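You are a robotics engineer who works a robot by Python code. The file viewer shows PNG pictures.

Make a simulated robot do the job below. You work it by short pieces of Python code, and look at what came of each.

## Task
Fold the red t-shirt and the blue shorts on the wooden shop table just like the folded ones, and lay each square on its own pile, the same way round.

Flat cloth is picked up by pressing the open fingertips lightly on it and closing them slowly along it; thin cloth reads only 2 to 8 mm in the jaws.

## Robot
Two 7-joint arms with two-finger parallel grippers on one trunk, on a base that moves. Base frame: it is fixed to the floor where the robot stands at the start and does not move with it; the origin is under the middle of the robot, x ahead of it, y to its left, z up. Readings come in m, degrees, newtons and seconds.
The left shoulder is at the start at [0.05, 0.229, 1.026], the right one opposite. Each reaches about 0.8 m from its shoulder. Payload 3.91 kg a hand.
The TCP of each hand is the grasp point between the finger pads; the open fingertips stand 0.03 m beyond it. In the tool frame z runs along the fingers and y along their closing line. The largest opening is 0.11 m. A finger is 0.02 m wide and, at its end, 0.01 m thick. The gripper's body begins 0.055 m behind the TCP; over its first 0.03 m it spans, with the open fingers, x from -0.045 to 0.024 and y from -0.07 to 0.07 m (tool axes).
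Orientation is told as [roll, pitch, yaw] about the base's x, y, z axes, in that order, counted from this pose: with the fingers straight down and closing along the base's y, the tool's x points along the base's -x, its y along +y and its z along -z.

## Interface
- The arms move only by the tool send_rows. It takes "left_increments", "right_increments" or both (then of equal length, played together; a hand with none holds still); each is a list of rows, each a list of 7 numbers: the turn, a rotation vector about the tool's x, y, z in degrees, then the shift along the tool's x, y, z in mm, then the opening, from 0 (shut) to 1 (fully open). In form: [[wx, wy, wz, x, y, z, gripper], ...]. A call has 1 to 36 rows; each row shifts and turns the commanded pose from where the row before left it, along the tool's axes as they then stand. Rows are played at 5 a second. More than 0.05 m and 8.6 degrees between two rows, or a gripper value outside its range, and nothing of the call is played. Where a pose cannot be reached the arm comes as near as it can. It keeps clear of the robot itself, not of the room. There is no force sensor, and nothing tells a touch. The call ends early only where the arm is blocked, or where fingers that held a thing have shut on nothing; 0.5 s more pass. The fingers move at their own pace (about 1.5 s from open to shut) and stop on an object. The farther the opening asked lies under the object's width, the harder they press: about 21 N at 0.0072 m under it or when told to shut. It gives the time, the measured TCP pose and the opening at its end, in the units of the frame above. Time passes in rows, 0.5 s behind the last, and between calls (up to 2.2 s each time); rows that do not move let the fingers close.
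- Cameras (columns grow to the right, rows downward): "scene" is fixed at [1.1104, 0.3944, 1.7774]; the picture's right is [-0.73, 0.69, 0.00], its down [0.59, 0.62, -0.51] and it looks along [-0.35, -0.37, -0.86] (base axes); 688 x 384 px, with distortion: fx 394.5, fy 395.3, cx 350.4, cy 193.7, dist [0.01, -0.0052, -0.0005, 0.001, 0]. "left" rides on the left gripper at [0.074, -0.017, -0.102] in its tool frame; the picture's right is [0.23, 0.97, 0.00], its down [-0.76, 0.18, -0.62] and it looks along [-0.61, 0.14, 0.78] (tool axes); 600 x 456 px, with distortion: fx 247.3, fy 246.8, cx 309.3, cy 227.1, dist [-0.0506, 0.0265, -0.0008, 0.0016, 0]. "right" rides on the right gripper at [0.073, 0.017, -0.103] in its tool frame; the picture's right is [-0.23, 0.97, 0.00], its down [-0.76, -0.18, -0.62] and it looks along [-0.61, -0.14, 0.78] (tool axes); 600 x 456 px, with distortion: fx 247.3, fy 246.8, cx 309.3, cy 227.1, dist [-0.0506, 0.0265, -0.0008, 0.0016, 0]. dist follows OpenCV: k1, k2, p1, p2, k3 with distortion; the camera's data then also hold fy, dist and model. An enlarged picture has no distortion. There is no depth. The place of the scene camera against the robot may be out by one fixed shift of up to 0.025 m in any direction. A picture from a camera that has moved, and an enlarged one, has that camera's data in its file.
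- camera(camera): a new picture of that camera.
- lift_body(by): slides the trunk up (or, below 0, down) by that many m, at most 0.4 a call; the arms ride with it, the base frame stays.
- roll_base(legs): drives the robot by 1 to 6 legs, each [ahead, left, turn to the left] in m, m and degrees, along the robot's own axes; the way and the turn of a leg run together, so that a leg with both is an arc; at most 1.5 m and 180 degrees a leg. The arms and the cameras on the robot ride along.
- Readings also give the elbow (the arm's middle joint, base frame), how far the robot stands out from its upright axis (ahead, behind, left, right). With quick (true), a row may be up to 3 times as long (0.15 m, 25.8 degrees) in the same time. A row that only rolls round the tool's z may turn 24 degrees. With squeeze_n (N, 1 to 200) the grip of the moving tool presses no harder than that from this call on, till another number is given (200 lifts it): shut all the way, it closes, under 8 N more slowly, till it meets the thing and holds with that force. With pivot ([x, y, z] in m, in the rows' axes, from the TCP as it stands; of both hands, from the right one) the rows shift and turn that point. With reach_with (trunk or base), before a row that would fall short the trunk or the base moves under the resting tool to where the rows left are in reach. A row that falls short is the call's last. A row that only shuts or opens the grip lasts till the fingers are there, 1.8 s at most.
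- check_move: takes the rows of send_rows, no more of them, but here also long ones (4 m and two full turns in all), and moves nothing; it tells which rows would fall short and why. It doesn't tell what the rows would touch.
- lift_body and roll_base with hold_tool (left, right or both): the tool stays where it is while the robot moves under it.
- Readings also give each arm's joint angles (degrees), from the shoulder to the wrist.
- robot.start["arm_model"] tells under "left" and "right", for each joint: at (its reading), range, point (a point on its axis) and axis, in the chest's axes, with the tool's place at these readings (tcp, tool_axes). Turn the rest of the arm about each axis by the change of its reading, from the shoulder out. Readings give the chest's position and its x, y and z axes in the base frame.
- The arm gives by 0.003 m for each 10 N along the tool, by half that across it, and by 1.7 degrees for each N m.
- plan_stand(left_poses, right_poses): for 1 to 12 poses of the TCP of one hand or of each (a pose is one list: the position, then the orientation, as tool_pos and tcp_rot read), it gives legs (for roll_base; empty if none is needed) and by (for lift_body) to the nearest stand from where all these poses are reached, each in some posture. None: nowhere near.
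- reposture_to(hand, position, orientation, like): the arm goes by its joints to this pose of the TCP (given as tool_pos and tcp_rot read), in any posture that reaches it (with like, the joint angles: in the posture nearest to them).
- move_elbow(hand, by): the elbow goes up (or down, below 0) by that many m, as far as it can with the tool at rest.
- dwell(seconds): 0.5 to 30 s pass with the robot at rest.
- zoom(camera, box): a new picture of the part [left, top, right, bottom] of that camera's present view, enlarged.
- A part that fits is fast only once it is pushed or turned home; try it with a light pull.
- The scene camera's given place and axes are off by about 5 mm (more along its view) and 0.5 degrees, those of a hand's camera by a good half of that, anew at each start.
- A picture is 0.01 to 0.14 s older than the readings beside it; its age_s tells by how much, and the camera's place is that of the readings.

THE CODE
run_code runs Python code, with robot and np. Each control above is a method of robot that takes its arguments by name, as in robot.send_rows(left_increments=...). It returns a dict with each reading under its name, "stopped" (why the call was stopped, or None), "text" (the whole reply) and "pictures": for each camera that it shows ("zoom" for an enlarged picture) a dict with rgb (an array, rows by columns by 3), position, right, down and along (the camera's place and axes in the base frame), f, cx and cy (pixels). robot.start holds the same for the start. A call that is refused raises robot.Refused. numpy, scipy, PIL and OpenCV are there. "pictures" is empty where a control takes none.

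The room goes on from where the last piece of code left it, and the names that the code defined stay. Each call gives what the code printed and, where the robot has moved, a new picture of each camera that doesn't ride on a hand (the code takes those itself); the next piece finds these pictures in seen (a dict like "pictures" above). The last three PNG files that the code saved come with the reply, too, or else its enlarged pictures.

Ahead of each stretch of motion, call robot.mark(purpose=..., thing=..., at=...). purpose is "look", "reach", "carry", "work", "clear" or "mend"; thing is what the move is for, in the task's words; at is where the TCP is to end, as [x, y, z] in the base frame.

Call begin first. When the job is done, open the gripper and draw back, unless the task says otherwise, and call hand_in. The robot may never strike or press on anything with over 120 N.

Request:
begin()

```text
The code runs in /workdir/runs/start0.
time: 0.0
left_tool_pos: [0.3342, 0.3676, 1.0372]
left_tcp_rot: [0.1, 0.1, -0.3]
left_opening: 0.11
left_joint angles: [0.7, 118.9, 20.3, 111.9, 124.7, -96.6, 28.8]
left_elbow: [0.0669, 0.4971, 1.1821]
right_tool_pos: [0.3525, -0.0262, 1.1178]
right_tcp_rot: [-0.3, 0.2, -0.4]
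right_opening: 0.11
right_joint angles: [139.6, 17.2, -98.8, 89.5, -42.8, 97.9, -107.9]
right_elbow: [0.248, -0.302, 1.2539]
trunk travel left (down, up): [-0.246, 0.257]
robot x, y, heading: [0.0006, -0.0015, 0.2]
stands out: [0.4, 0.3, 0.57, 0.36]
chest position: [0.0001, -0.0, 1.0259]
chest axes: [[1.0, 0.0, 0.0], [0.0, 1.0, 0.0], [0.0, 0.0, 1.0]]
at 0 s; pictures: scene
```

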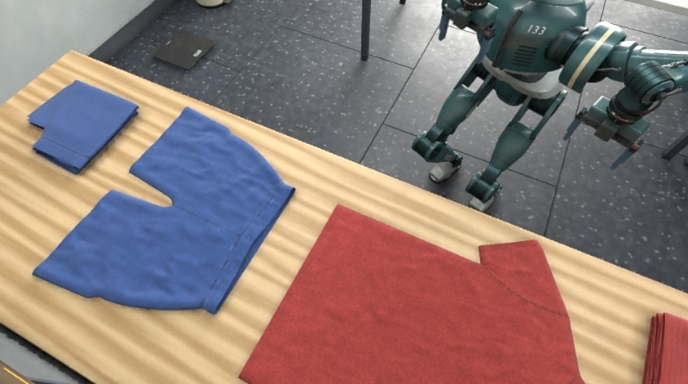

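```python
from PIL import Image
import json
print({k:v for k,v in robot.start.items() if k not in ('pictures','text')})
def save(p,name,s=1):
    im=Image.fromarray(np.asarray(p['rgb']).astype(np.uint8))
    if s!=1: im=im.resize((int(im.width*s),int(im.height*s)),Image.LANCZOS)
    im.save(name)
P={}
for c in ['scene','left','right']:
    r=robot.camera(camera=c)
    P[c]=r['pictures'][c]
    print(c,{k:v for k,v in P[c].items() if k!='rgb'})
    save(P[c],c+'0.png',2)
```

```text
{'stopped': None, 'time': 0.0, 'left_tool_pos': [0.3342, 0.3676, 1.0372], 'left_tcp_rot': [0.1, 0.1, -0.3], 'left_opening': 0.11, 'left_joint angles': [0.7, 118.9, 20.3, 111.9, 124.7, -96.6, 28.8], 'left_elbow': [0.0669, 0.4971, 1.1821], 'right_tool_pos': [0.3525, -0.0262, 1.1178], 'right_tcp_rot': [-0.3, 0.2, -0.4], 'right_opening': 0.11, 'right_joint angles': [139.6, 17.2, -98.8, 89.5, -42.8, 97.9, -107.9], 'right_elbow': [0.248, -0.302, 1.2539], 'trunk travel left (down, up)': [-0.246, 0.257], 'robot x, y, heading': [0.0006, -0.0015, 0.2], 'stands out': [0.4, 0.3, 0.57, 0.36], 'chest position': [0.0001, -0.0, 1.0259], 'chest axes': [[1.0, 0.0, 0.0], [0.0, 1.0, 0.0], [0.0, 0.0, 1.0]], 'arm_model': {'left': {'at': [0.66, 118.92, 20.34, 111.91, 124.66, -96.55, 28.78], 'range': [[-66.0, 170.0], [-23.0, 147.0], [-147.0, 147.0], [2.0, 144.0], [-164.0, 164.0], [-115.0, 115.0], [-172.0, 172.0]], 'point': [[0.05, 0.1646, 0.0], [0.05, 0.229, 0.0], [0.0495, 0.3104, 0.045], [0.067, 0.497, 0.1562], [0.1572, 0.4656, 0.1783], [0.3344, 0.3672, 0.2011], [0.3344, 0.3673, 0.1461]], 'axis': [[0.0, -1.0, 0.0], [0.9999, 0.0, 0.0115], [0.0056, -0.8753, -0.4836], [0.357, 0.4534, -0.8167], [-0.8687, 0.4826, -0.1119], [-0.4855, -0.8743, -0.0014], [0.0014, -0.0023, 1.0]], 'slides': [False, False, False, False, False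, False, False], 'tcp': [0.3342, 0.3676, 0.0111], 'tool_axes': [[-1.0, 0.0046, 0.0014], [0.0046, 1.0, 0.0023], [-0.0014, 0.0023, -1.0]]}, 'right': {'at': [139.64, 17.18, -98.76, 89.48, -42.76, 97.89, -107.89], 'range': [[-66.0, 170.0], [-23.0, 147.0], [-147.0, 147.0], [2.0, 144.0], [-164.0, 164.0], [-115.0, 115.0], [-172.0, 172.0]], 'point': [[0.05, -0.1646, 0.0], [0.05, -0.229, 0.0], [0.1075, -0.2565, 0.0677], [0.2479, -0.3017, 0.2282], [0.29, -0.2174, 0.2552], [0.3534, -0.0253, 0.2818], [0.3532, -0.0256, 0.2268]], 'axis': [[0.0, -1.0, 0.0], [0.762, 0.0, -0.6476], [0.6187, -0.2953, 0.728], [-0.724, 0.1456, 0.6743], [0.3107, 0.9415, 0.1304], [-0.9497, 0.3132, 0.0016], [-0.0037, -0.0061, -1.0]], 'slides': [False, False, False, False, False, False, False], 'tcp': [0.3527, -0.0264, 0.0918], 'tool_axes': [[-1.0, 0.0062, 0.0037], [0.0062, 1.0, -0.0061], [-0.0037, -0.0061, -1.0]]}}}
scene {'position': array([1.1104, 0.3944, 1.7774]), 'right': array([-0.7251,  0.6886,  0.    ]), 'down': array([ 0.5916,  0.6229, -0.5119]), 'along': array([-0.3525, -0.3712, -0.859 ]), 'f': 394.5, 'cx': 350.4, 'cy': 193.7, 'fy': 395.3, 'dist': array([ 0.01  , -0.0052, -0.0005,  0.001 ,  0.    ]), 'model': 'radial', 'age_s': 0.081}
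left {'position': array([0.2605, 0.3495, 1.1401]), 'right': array([-0.2225,  0.975 ,  0.0029]), 'down': array([0.7648, 0.1727, 0.6208]), 'along': array([ 0.6048,  0.1404, -0.784 ]), 'f': 247.3, 'cx': 309.3, 'cy': 227.1, 'fy': 246.8, 'dist': array([-0.0506,  0.0265, -0.0008,  0.0016,  0.    ]), 'model': 'radial', 'age_s': 0.062}
right {'position': array([ 0.2793, -0.0091,  1.2205]), 'right': array([ 0.2337,  0.9723, -0.0075]), 'down': array([ 0.7642, -0.1789,  0.6197]), 'along': array([ 0.6012, -0.1504, -0.7848]), 'f': 247.3, 'cx': 309.3, 'cy': 227.1, 'fy': 246.8, 'dist': array([-0.0506,  0.0265, -0.0008,  0.0016,  0.    ]), 'model': 'radial', 'age_s': 0.066}
at 0 s; pictures: scene0.png, left0.png, right0.png
```

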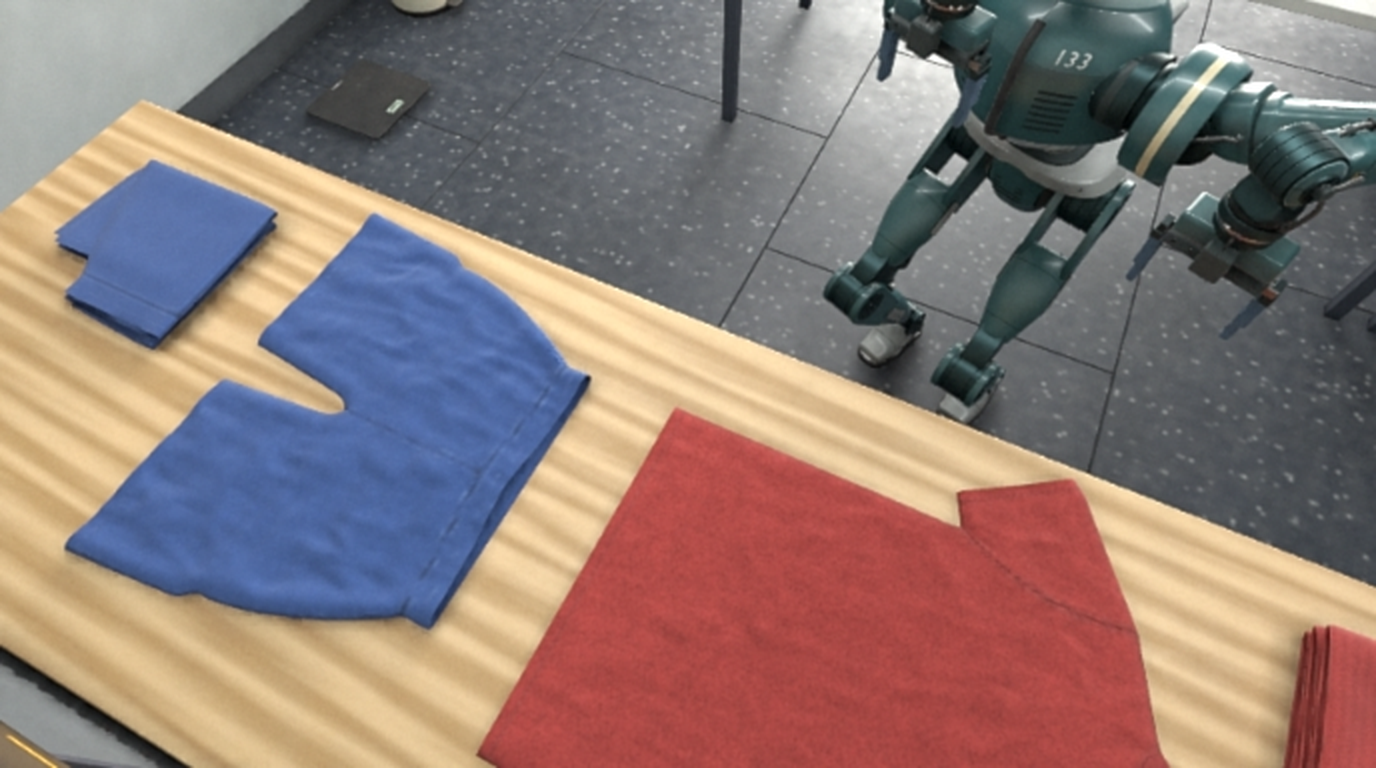

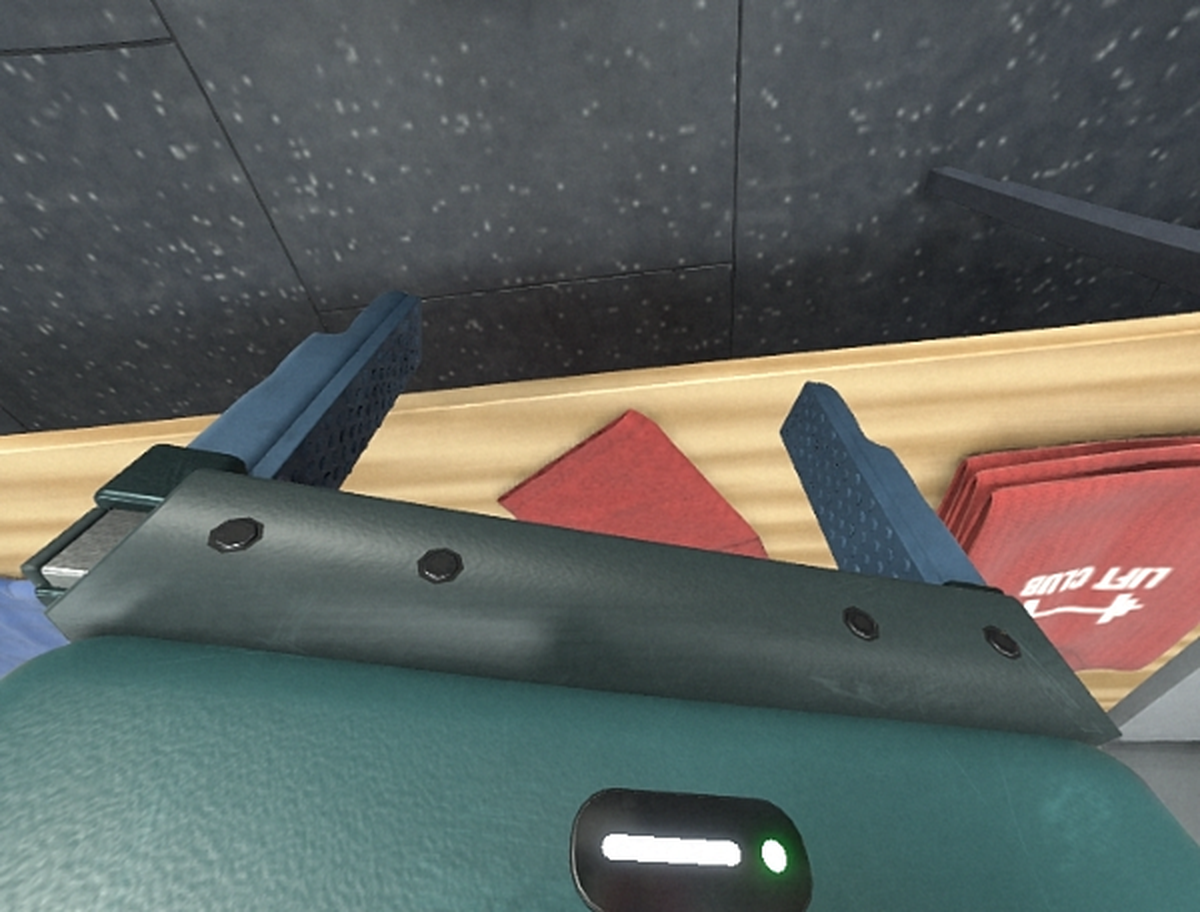

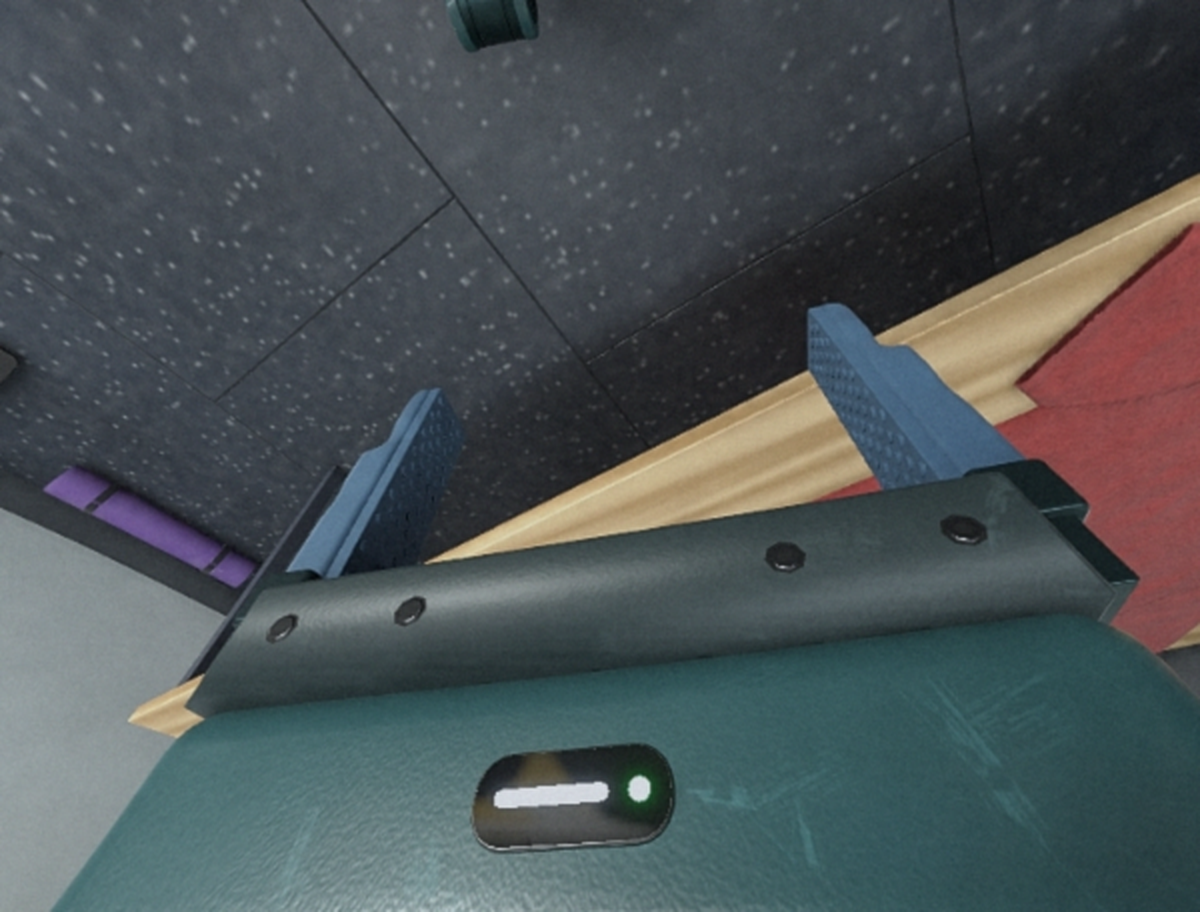

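```python
import cv2
def K(p): return np.array([[p['f'],0,p['cx']],[0,p.get('fy',p['f']),p['cy']],[0,0,1.]])
def D(p): 
    d=p.get('dist',None)
    return np.zeros(5) if d is None else np.array(d,float)
def ray(p,u,v):
    n=cv2.undistortPoints(np.array([[[u,v]]],float),K(p),D(p))[0,0]
    d=n[0]*np.array(p['right'])+n[1]*np.array(p['down'])+np.array(p['along'])
    return np.array(p['position'],float),d/np.linalg.norm(d)
def onz(p,u,v,z):
    o,d=ray(p,u,v); return o+d*(z-o[2])/d[2]
def proj(p,X):
    X=np.asarray(X,float).reshape(-1,3)-np.array(p['position'])
    C=np.stack([X@np.array(p['right']),X@np.array(p['down']),X@np.array(p['along'])],1)
    x=C[:,0]/C[:,2];y=C[:,1]/C[:,2];k1,k2,p1,p2,k3=D(p)
    r2=x*x+y*y;f=1+k1*r2+k2*r2*r2+k3*r2**3
    xd=x*f+2*p1*x*y+p2*(r2+2*x*x); yd=y*f+p1*(r2+2*y*y)+2*p2*x*y
    uv=np.stack([xd*p['f']+p['cx'],yd*p.get('fy',p['f'])+p['cy']],1)
    uv[(C[:,2]<=0.01)|(r2>4)]=-1e4
    return uv
def tri(*obs):
    A=np.zeros((3,3));b=np.zeros(3);R=[]
    for p,u,v in obs:
        o,d=ray(p,u,v);M=np.eye(3)-np.outer(d,d);A+=M;b+=M@o;R.append((o,M))
    X=np.linalg.solve(A,b)
    return X,[float(np.linalg.norm(M@(X-o))) for o,M in R]
S=P['scene'];L=P['left'];Rr=P['right']
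print(tri((S,1074/2,480/2),(L,631/2,410/2)))
print(tri((S,958/2,492/2),(L,498/2,498/2)))
print(tri((S,958/2,492/2),(Rr,1017/2,384/2)))
print(tri((S,1074/2,480/2),(Rr,1192/2,225/2)))
print(tri((L,498/2,498/2),(Rr,1017/2,384/2)))
print(tri((L,631/2,410/2),(Rr,1192/2,225/2)))
z=robot.zoom(camera='scene',box=[10,60,160,190])['pictures']['zoom'];print(z['rgb'].shape);save(z,'z1.png')
Zb=z
z=robot.zoom(camera='scene',box=[600,290,688,384])['pictures']['zoom'];save(z,'z2.png')
z=robot.zoom(camera='left',box=[440,190,600,370])['pictures']['zoom'];save(z,'z3.png')
```

```text
(array([0.4615089 , 0.41398954, 0.82156955]), [0.0077639026354328795, 0.007763902635432906])
(array([0.58153062, 0.32002492, 0.8178438 ]), [0.007182229554968055, 0.007182229554968132])
(array([0.58927658, 0.31552787, 0.81435589]), [0.014168074553980985, 0.014168074553981162])
(array([0.46778387, 0.41063796, 0.81280608]), [0.0158460905228329, 0.01584609052283285])
(array([0.60274311, 0.3109693 , 0.79989824]), [0.0020901843293968346, 0.0020901843293967878])
(array([0.4817343 , 0.4116548 , 0.79289026]), [0.0014862418073722317, 0.0014862418073722668])
(382, 688, 3)
at 0 s; pictures: z1.png, z2.png, z3.png
```

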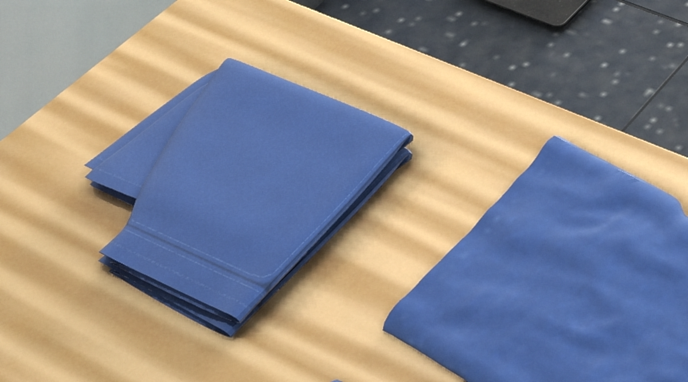

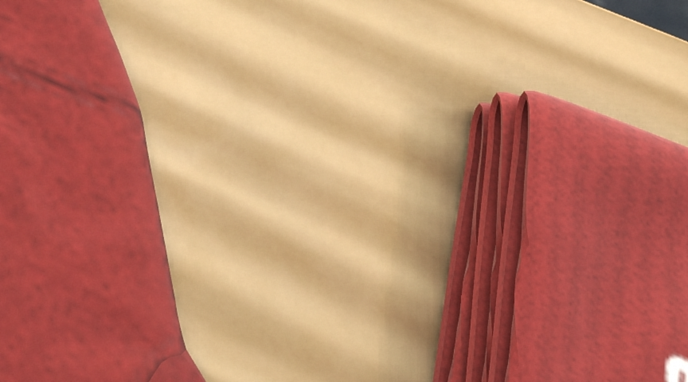

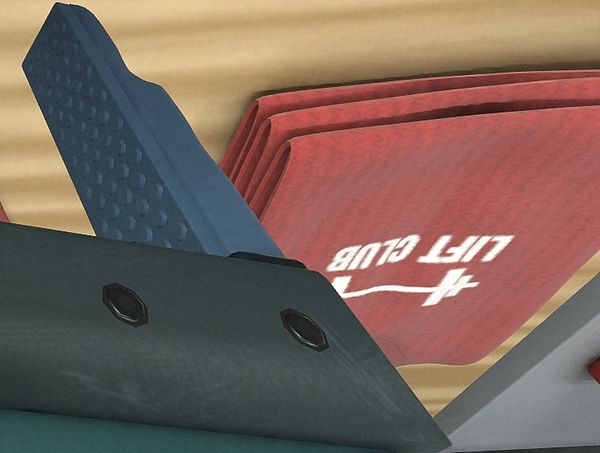

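```python
from scipy.spatial.transform import Rotation as Rot
R0=np.array([[-1,0,0],[0,1,0],[0,0,-1.]])
def rpy2R(rpy): return Rot.from_euler('xyz',rpy,degrees=True).as_matrix()@R0
def R2rpy(R): return Rot.from_matrix(R@R0.T).as_euler('xyz',degrees=True)
st=robot.start
from PIL import ImageDraw
def zoomshow(cam,box,name,pts=None):
    z=robot.zoom(camera=cam,box=box)['pictures']['zoom']
    im=Image.fromarray(z['rgb'].astype(np.uint8)).resize((z['rgb'].shape[1]*2,z['rgb'].shape[0]*2),Image.LANCZOS)
    if pts is not None:
        d=ImageDraw.Draw(im)
        for u,v in (proj(z,pts)+0.5)*2-0.5:
            d.ellipse([u-3,v-3,u+3,v+3],outline=(255,255,0))
    im.save(name);return z
def tips(pos,rpy,op):
    R=rpy2R(rpy);return np.array([np.array(pos)+R@np.array([sx*0.01,s*(op/2+t),0.03]) for s in(-1,1) for sx in (-1,1) for t in (0,0.01)])
tl=tips(st['left_tool_pos'],st['left_tcp_rot'],0.11);tr=tips(st['right_tool_pos'],st['right_tcp_rot'],0.11)
ZL=zoomshow('scene',[550,100,670,180],'z1.png',tl)
ZR=zoomshow('scene',[420,0,530,75],'z2.png',tr)
print({k:v for k,v in ZL.items() if k!='rgb'})
```

```text
{'position': array([1.1104, 0.3944, 1.7774]), 'right': array([-0.7251,  0.6886,  0.    ]), 'down': array([ 0.5916,  0.6229, -0.5119]), 'along': array([-0.3525, -0.3712, -0.859 ]), 'f': 1893.0, 'cx': -894.7, 'cy': 446.5, 'age_s': 0.081}
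at 0 s; pictures: z1.png, z2.png
```

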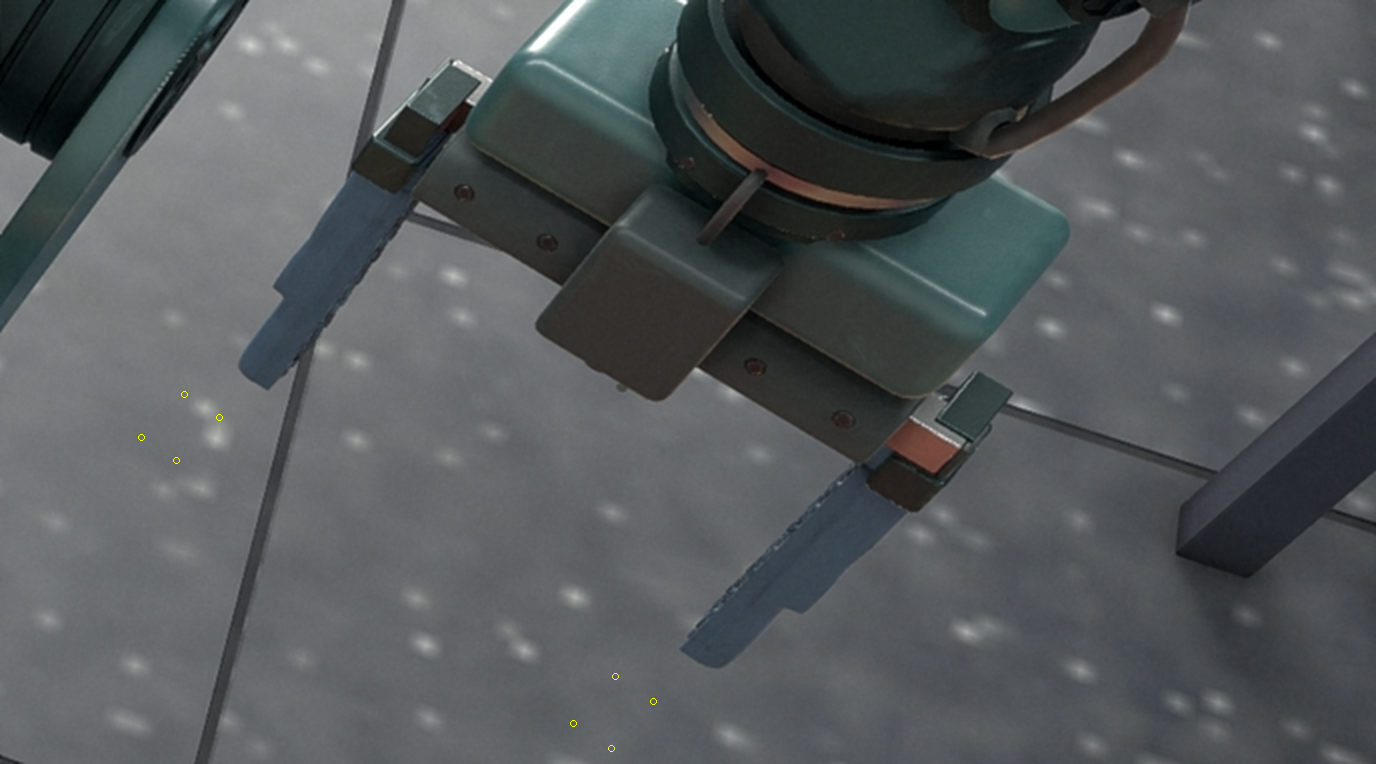

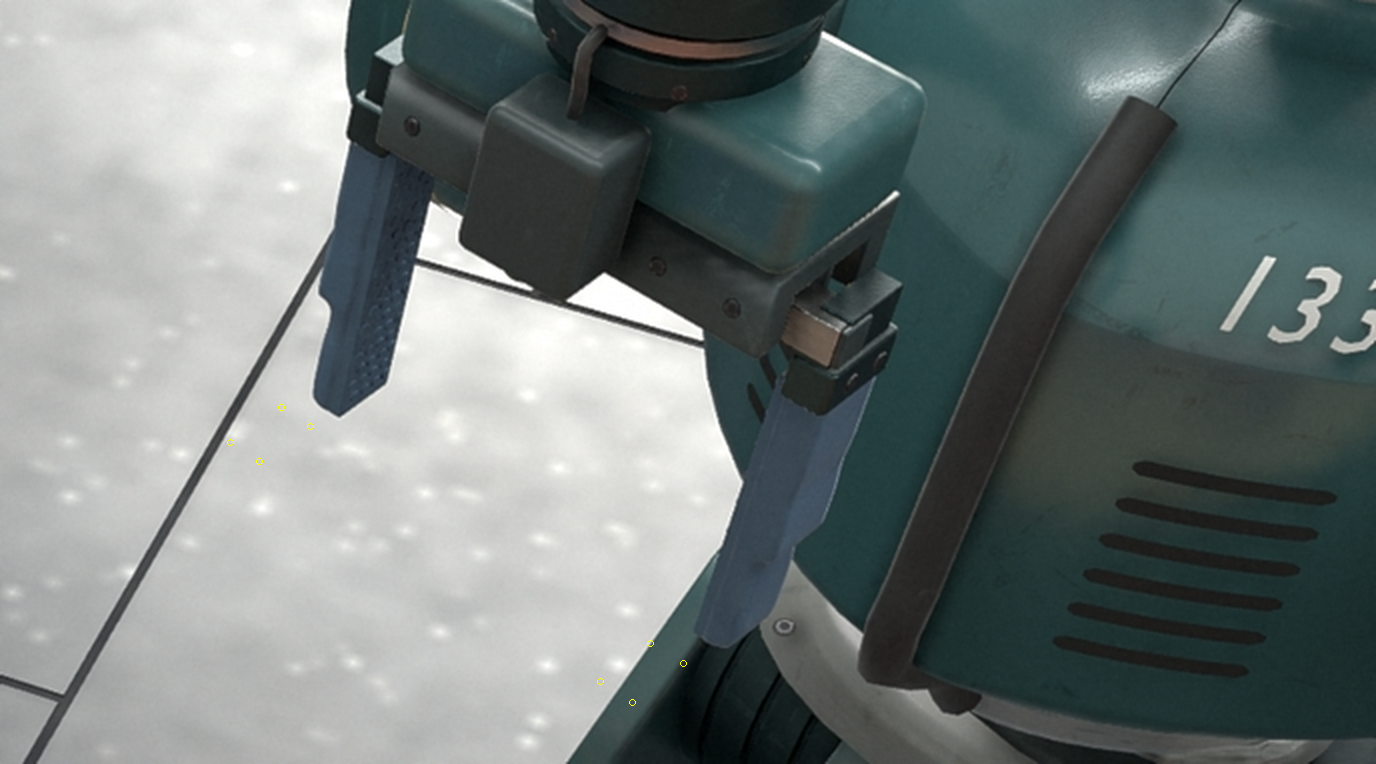

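```python
from scipy.optimize import least_squares
def corr(p,x):
    q=dict(p);Rm=Rot.from_rotvec(x[3:6]).as_matrix()
    q['position']=np.array(p['position'])+x[:3]
    for k in('right','down','along'): q[k]=Rm@np.array(p[k])
    return q
def tipc(pos,rpy,op,s): return np.array(pos)+rpy2R(rpy)@np.array([-0.01,s*op/2,0.03])
h=lambda u,v:((u+.5)/2-.5,(v+.5)/2-.5)
CAL=[(ZL,h(268,389),tipc(st['left_tool_pos'],st['left_tcp_rot'],.11,-1),.003),
(ZL,h(680,650),tipc(st['left_tool_pos'],st['left_tcp_rot'],.11,1),.003),
(ZR,h(340,416),tipc(st['right_tool_pos'],st['right_tcp_rot'],.11,-1),.003),
(ZR,h(697,634),tipc(st['right_tool_pos'],st['right_tcp_rot'],.11,1),.003),
(S,h(958,492),np.array([0.6027,0.311,0.797]),.006),
(S,h(1074,480),np.array([0.4817,0.4117,0.795]),.006)]
def res(x):
    r=[]
    for p,uv,X,s in CAL:
        o,d=ray(corr(p,x),*uv);e=(X-o)-d*((X-o)@d);r+=list(e/s)
    return np.r_[r,x[:3]/0.02,x[3:]/np.radians(0.4)]
sol=least_squares(res,np.zeros(6));XS=sol.x;print(XS[:3],np.degrees(XS[3:]),np.round(res(XS),1))
def SC(p): return corr(p,XS)
def ortho(p,z,xr=(0.3,1.5),yr=(-1.2,1.2),s=600,name=None,grid=0.1):
    # up = +x, left = +y
    H=int((xr[1]-xr[0])*s);W=int((yr[1]-yr[0])*s)
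    xs=xr[1]-(np.arange(H)+.5)/s;ys=yr[1]-(np.arange(W)+.5)/s
    X,Y=np.meshgrid(xs,ys,indexing='ij')
    uv=proj(p,np.stack([X.ravel(),Y.ravel(),np.full(X.size,z)],1)).astype(np.float32)
    im=cv2.remap(np.asarray(p['rgb']).astype(np.uint8),uv[:,0].reshape(H,W),uv[:,1].reshape(H,W),cv2.INTER_CUBIC)
    if name: drawgrid(im,xr,yr,s,name,grid)
    return im
def drawgrid(im,xr,yr,s,name,grid=0.1,pts=None):
    I=Image.fromarray(im);d=ImageDraw.Draw(I,'RGBA');H,W=im.shape[:2]
    if grid:
        for x in np.arange(np.ceil(xr[0]/grid)*grid,xr[1],grid):
            v=(xr[1]-x)*s;d.line([0,v,W,v],fill=(255,255,255,70));d.text((2,v),'%.2f'%x,fill=(0,255,0,255))
        for y in np.arange(np.ceil(yr[0]/grid)*grid,yr[1],grid):
            u=(yr[1]-y)*s;d.line([u,0,u,H],fill=(255,255,255,70));d.text((u+2,2),'%.2f'%y,fill=(0,255,0,255))
    if pts is not None:
        for x,y in np.asarray(pts)[:,:2]:
            u=(yr[1]-y)*s;v=(xr[1]-x)*s;d.ellipse([u-3,v-3,u+3,v+3],outline=(255,255,0,255))
    I.save(name)
ZT=0.795
ortho(SC(S),ZT,name='o1.png');ortho(L,ZT,xr=(0.3,1.3),yr=(0,1.4),s=800,name='o2.png');ortho(Rr,ZT,name='o3.png')
```

```text
[ 0.02552814 -0.00610034 -0.00421893] [-0.36174414 -0.24898017 -0.31004552] [ 0.2  0.7 -0.3  0.3 -0.  -0.3 -0.5  0.4  0.3 -0.1 -0.6  0.4 -0.  -0.8
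  0.1  0.6 -0.2 -0.4  1.3 -0.3 -0.2 -0.9 -0.6 -0.8]
at 0 s; pictures: o1.png, o2.png, o3.png
```

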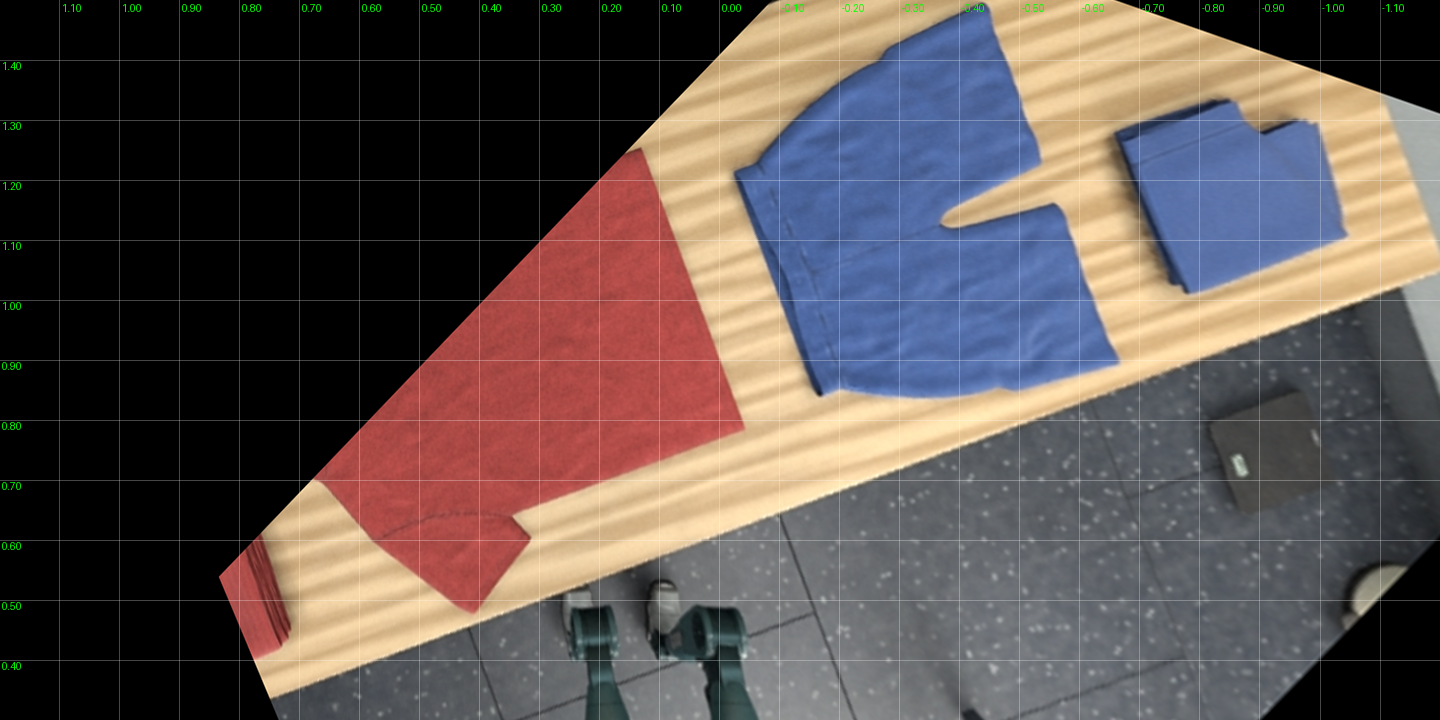

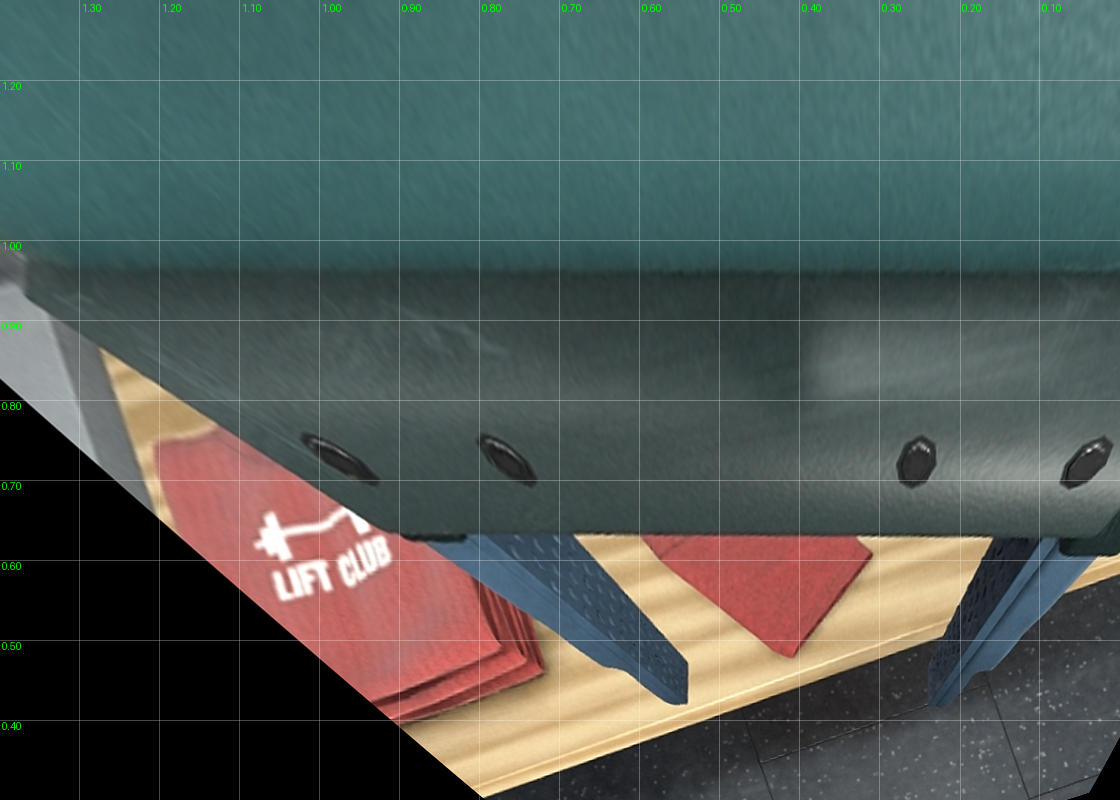

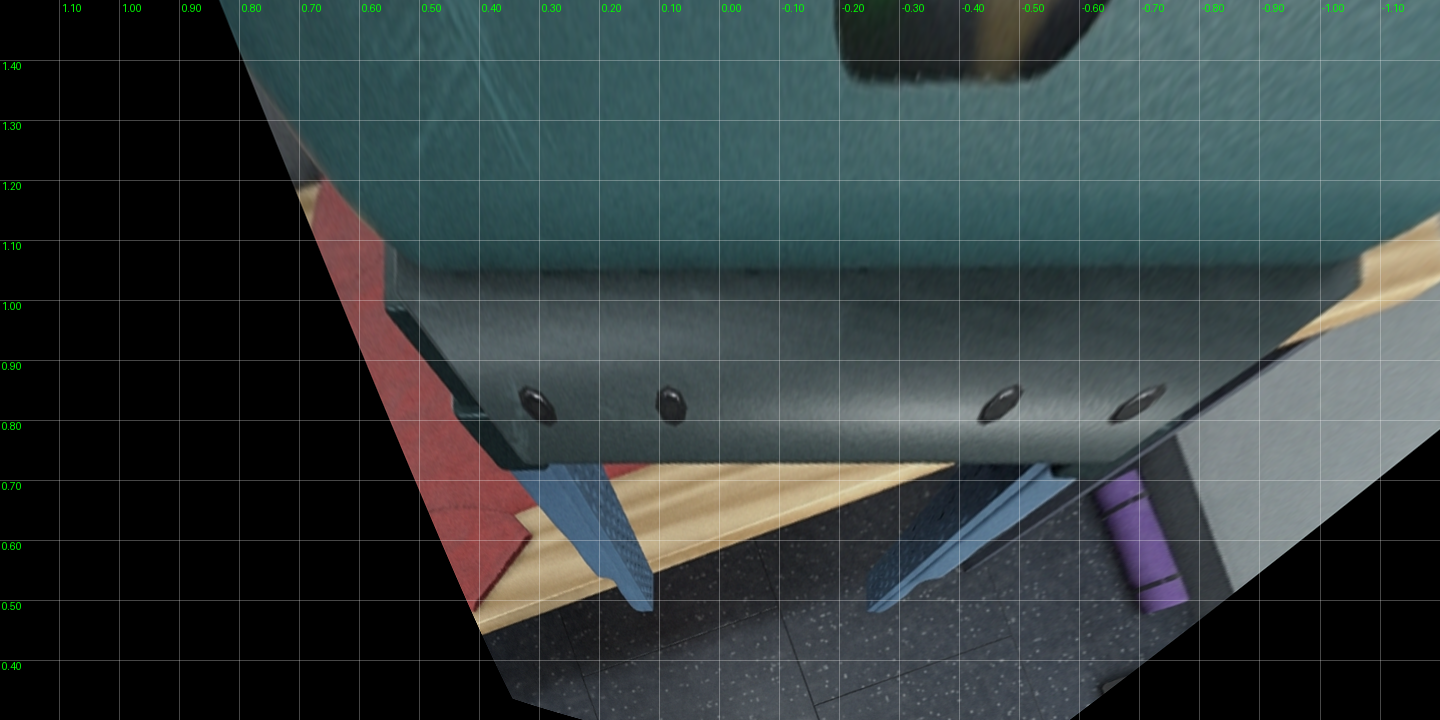

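```python
Sc=SC(S)
e1=onz(Sc,*h(143,99),ZT);e2=onz(Sc,*h(1374,583),ZT);print(e1,e2)
ev=(e2-e1);ev/=np.linalg.norm(ev);TH=np.degrees(np.arctan2(-ev[0],ev[1]));print(TH)
eu=np.array([ev[1],-ev[0],0]);print('edge u',e1@eu,'v end',e1@ev)
RT=np.stack([eu,ev,[0,0,1]],1)
def T2B(p): return np.asarray(p,float)@RT.T
def B2T(p): return np.asarray(p,float)@RT
def orthoT(p,z,xr,yr,s,mask=False):
    H=int(round((xr[1]-xr[0])*s));W=int(round((yr[1]-yr[0])*s))
    xs=xr[1]-(np.arange(H)+.5)/s;ys=yr[1]-(np.arange(W)+.5)/s
    X,Y=np.meshgrid(xs,ys,indexing='ij')
    uv=proj(p,T2B(np.stack([X.ravel(),Y.ravel(),np.full(X.size,z)],1))).astype(np.float32)
    rgb=np.asarray(p['rgb']).astype(np.uint8)
    im=cv2.remap(rgb,uv[:,0].reshape(H,W),uv[:,1].reshape(H,W),cv2.INTER_CUBIC)
    m=((uv[:,0]>1)&(uv[:,0]<rgb.shape[1]-2)&(uv[:,1]>1)&(uv[:,1]<rgb.shape[0]-2)).reshape(H,W)
    return (im,m) if mask else im
def scene_tiles(xr=None,yr=None,z=None,n=3):
    T=[]
    for i in range(n):
        for j in range(n):
            box=[max(0,i*688//n-6),max(0,j*384//n-4),min(688,(i+1)*688//n+6),min(384,(j+1)*384//n+4)]
            T.append(robot.zoom(camera='scene',box=box)['pictures']['zoom'])
    return T
def mosaic(T,z,xr,yr,s,name,grid=0.1,pts=None,cal=True):
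    out=None
    for p in T:
        im,m=orthoT(SC(p) if cal else p,z,xr,yr,s,True)
        if out is None: out=np.zeros_like(im)
        out[m]=im[m]
    drawgrid(out,xr,yr,s,name,grid,pts);return out
T0=scene_tiles()
mosaic(T0,ZT,(0.5,1.45),(-1.5,-0.3),1100,'o1.png')
mosaic(T0,ZT,(0.5,1.45),(-0.45,0.75),1100,'o2.png')
mosaic([L],ZT+0.04,(0.5,1.2),(0.3,1.1),1100,'o3.png',cal=False);
```

```text
[ 1.04947833 -1.20940543  0.795     ] [0.33132826 0.74678249 0.795     ]
20.159050412985735
edge u 0.5683926336137107 v end -1.4969956835917593
at 0 s; pictures: o1.png, o2.png, o3.png
```

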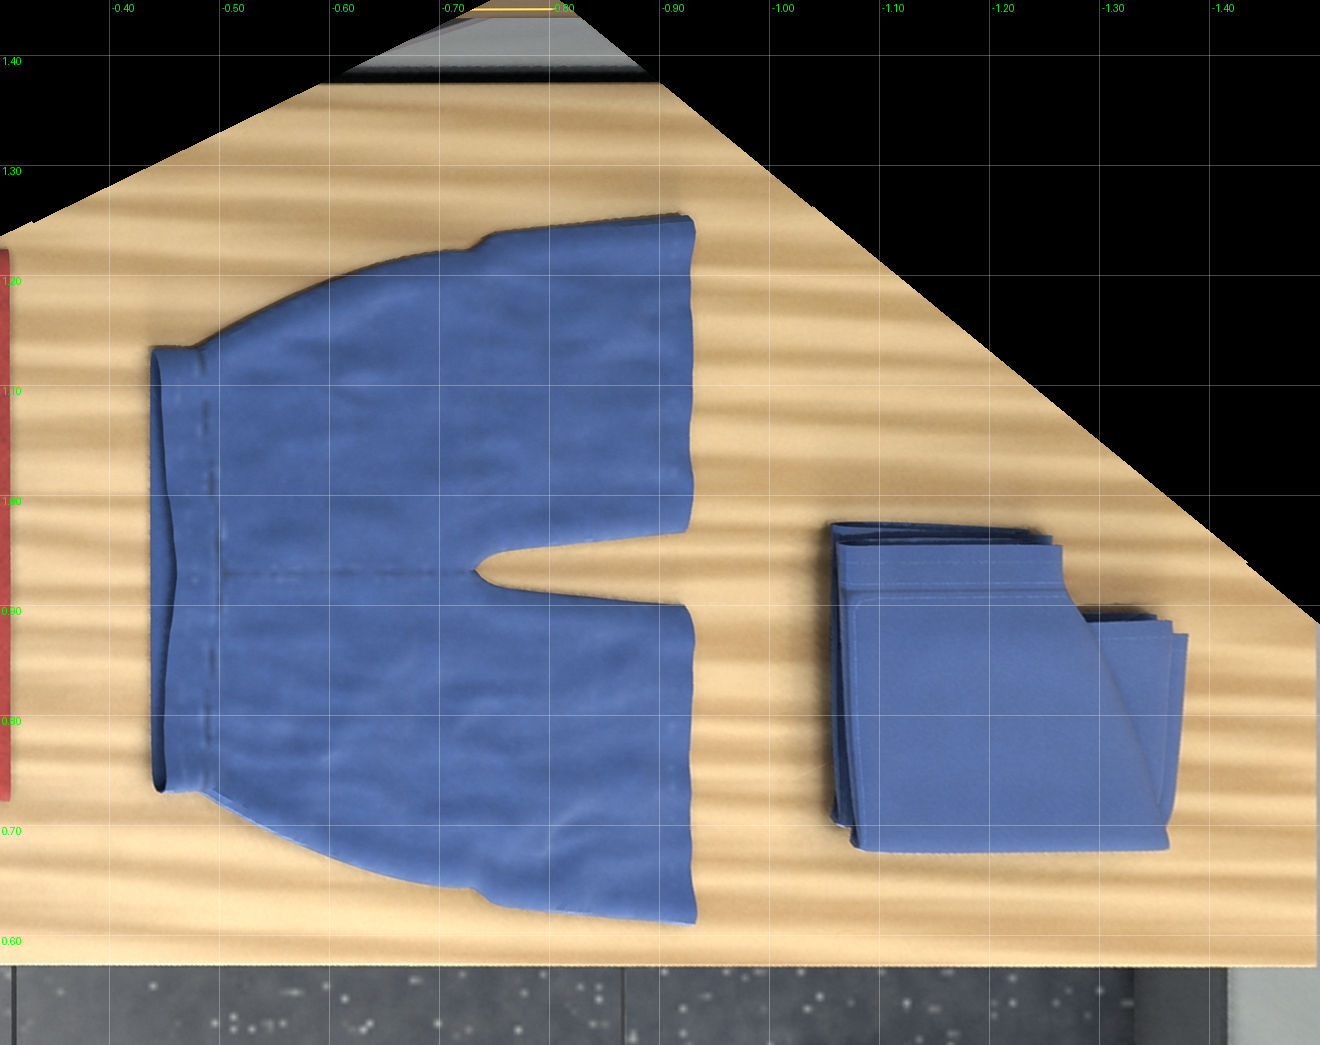

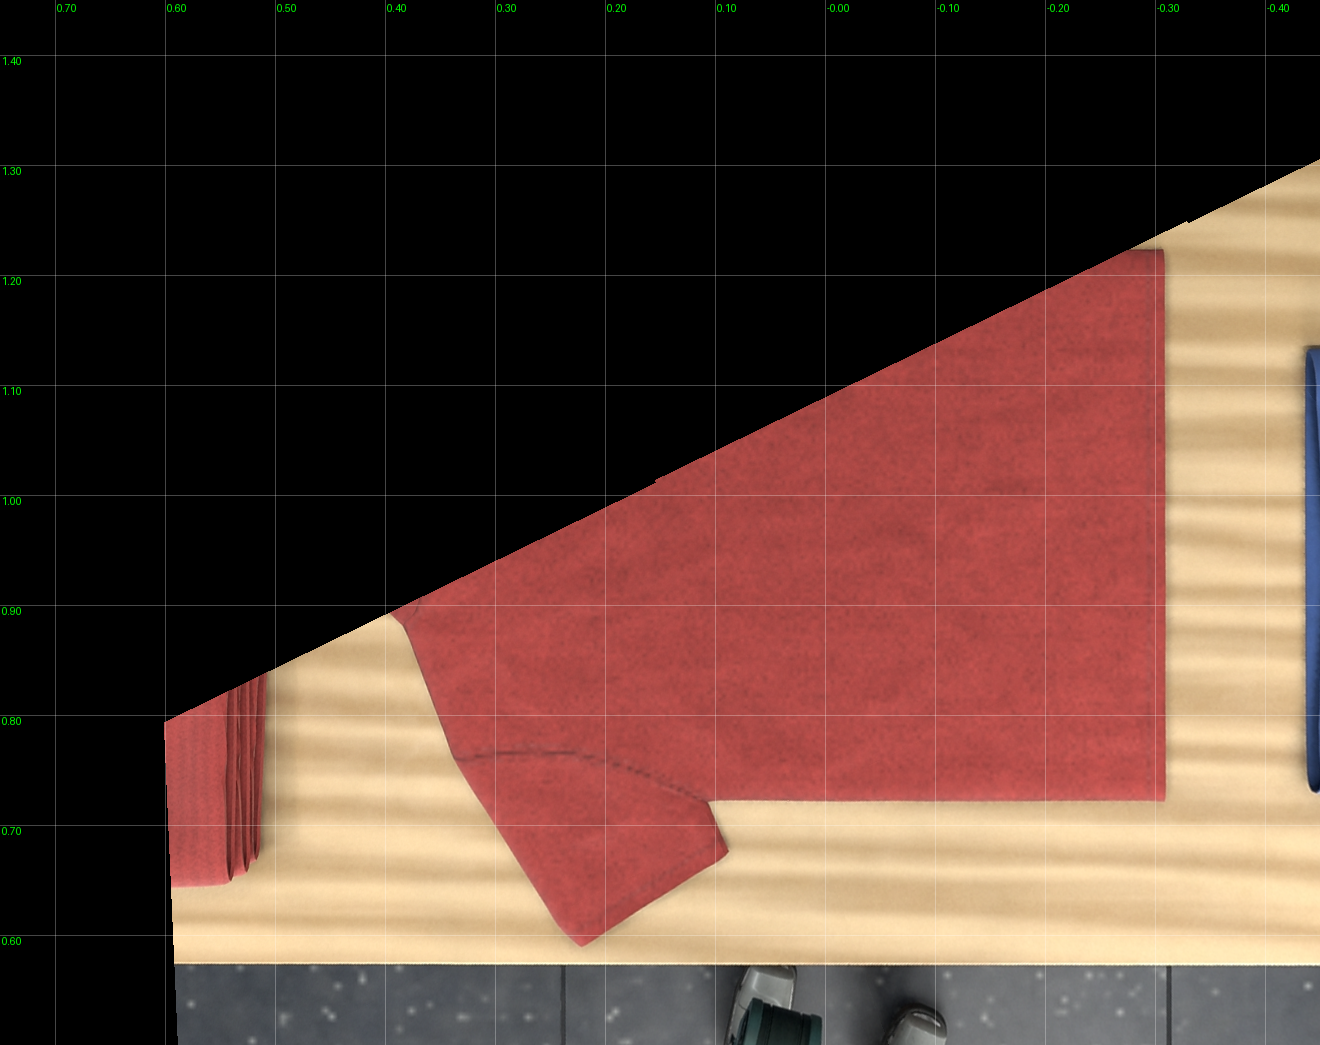

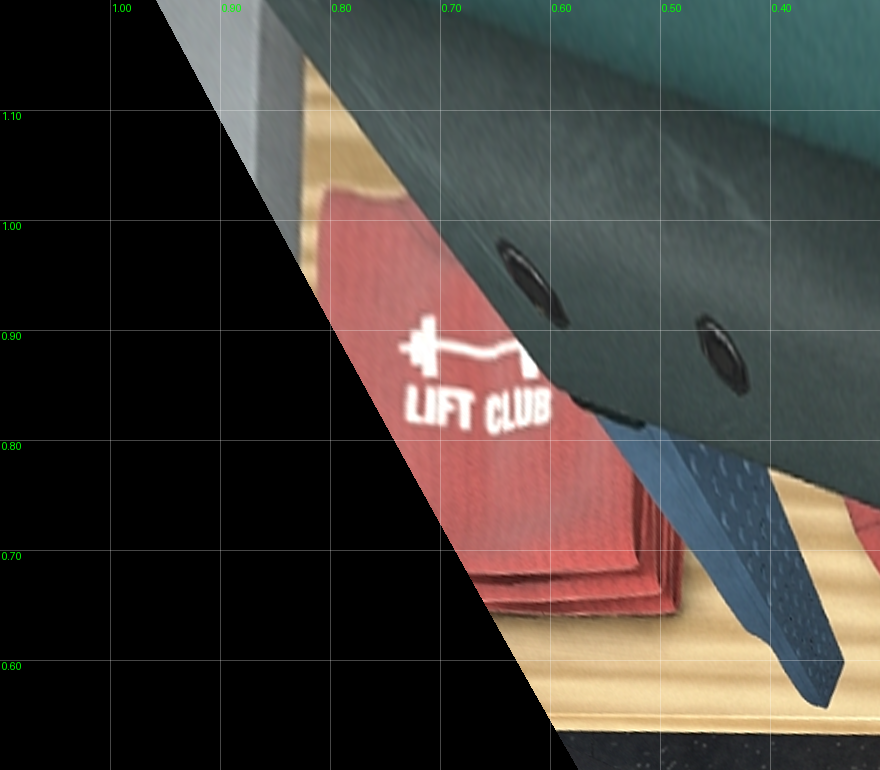

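```python
zoomshow('scene',[0,290,130,384],'z1.png')
zoomshow('scene',[20,110,145,180],'z2.png')
zoomshow('scene',[20,72,145,142],'z3.png')
for uv in [(180,115),(330,10),(730,122),(1340,318),(1365,325),(420,10),(370,100)]:
    print(uv,np.round(B2T(onz(Sc,*h(*uv),0)),2))
print(np.round(B2T(onz(L,935/2,180/2,0)),2))
```

```text
(180, 115) [ 0.06 -2.52  0.  ]
(330, 10) [-0.6  -2.44  0.  ]
(730, 122) [-0.7  -0.86  0.  ]
(1340, 318) [-0.7   0.97 -0.  ]
(1365, 325) [-0.71  1.03  0.  ]
(420, 10) [-0.75 -2.14  0.  ]
(370, 100) [-0.27 -2.    0.  ]
[0.63 0.87 0.  ]
at 0 s; pictures: z1.png, z2.png, z3.png
```

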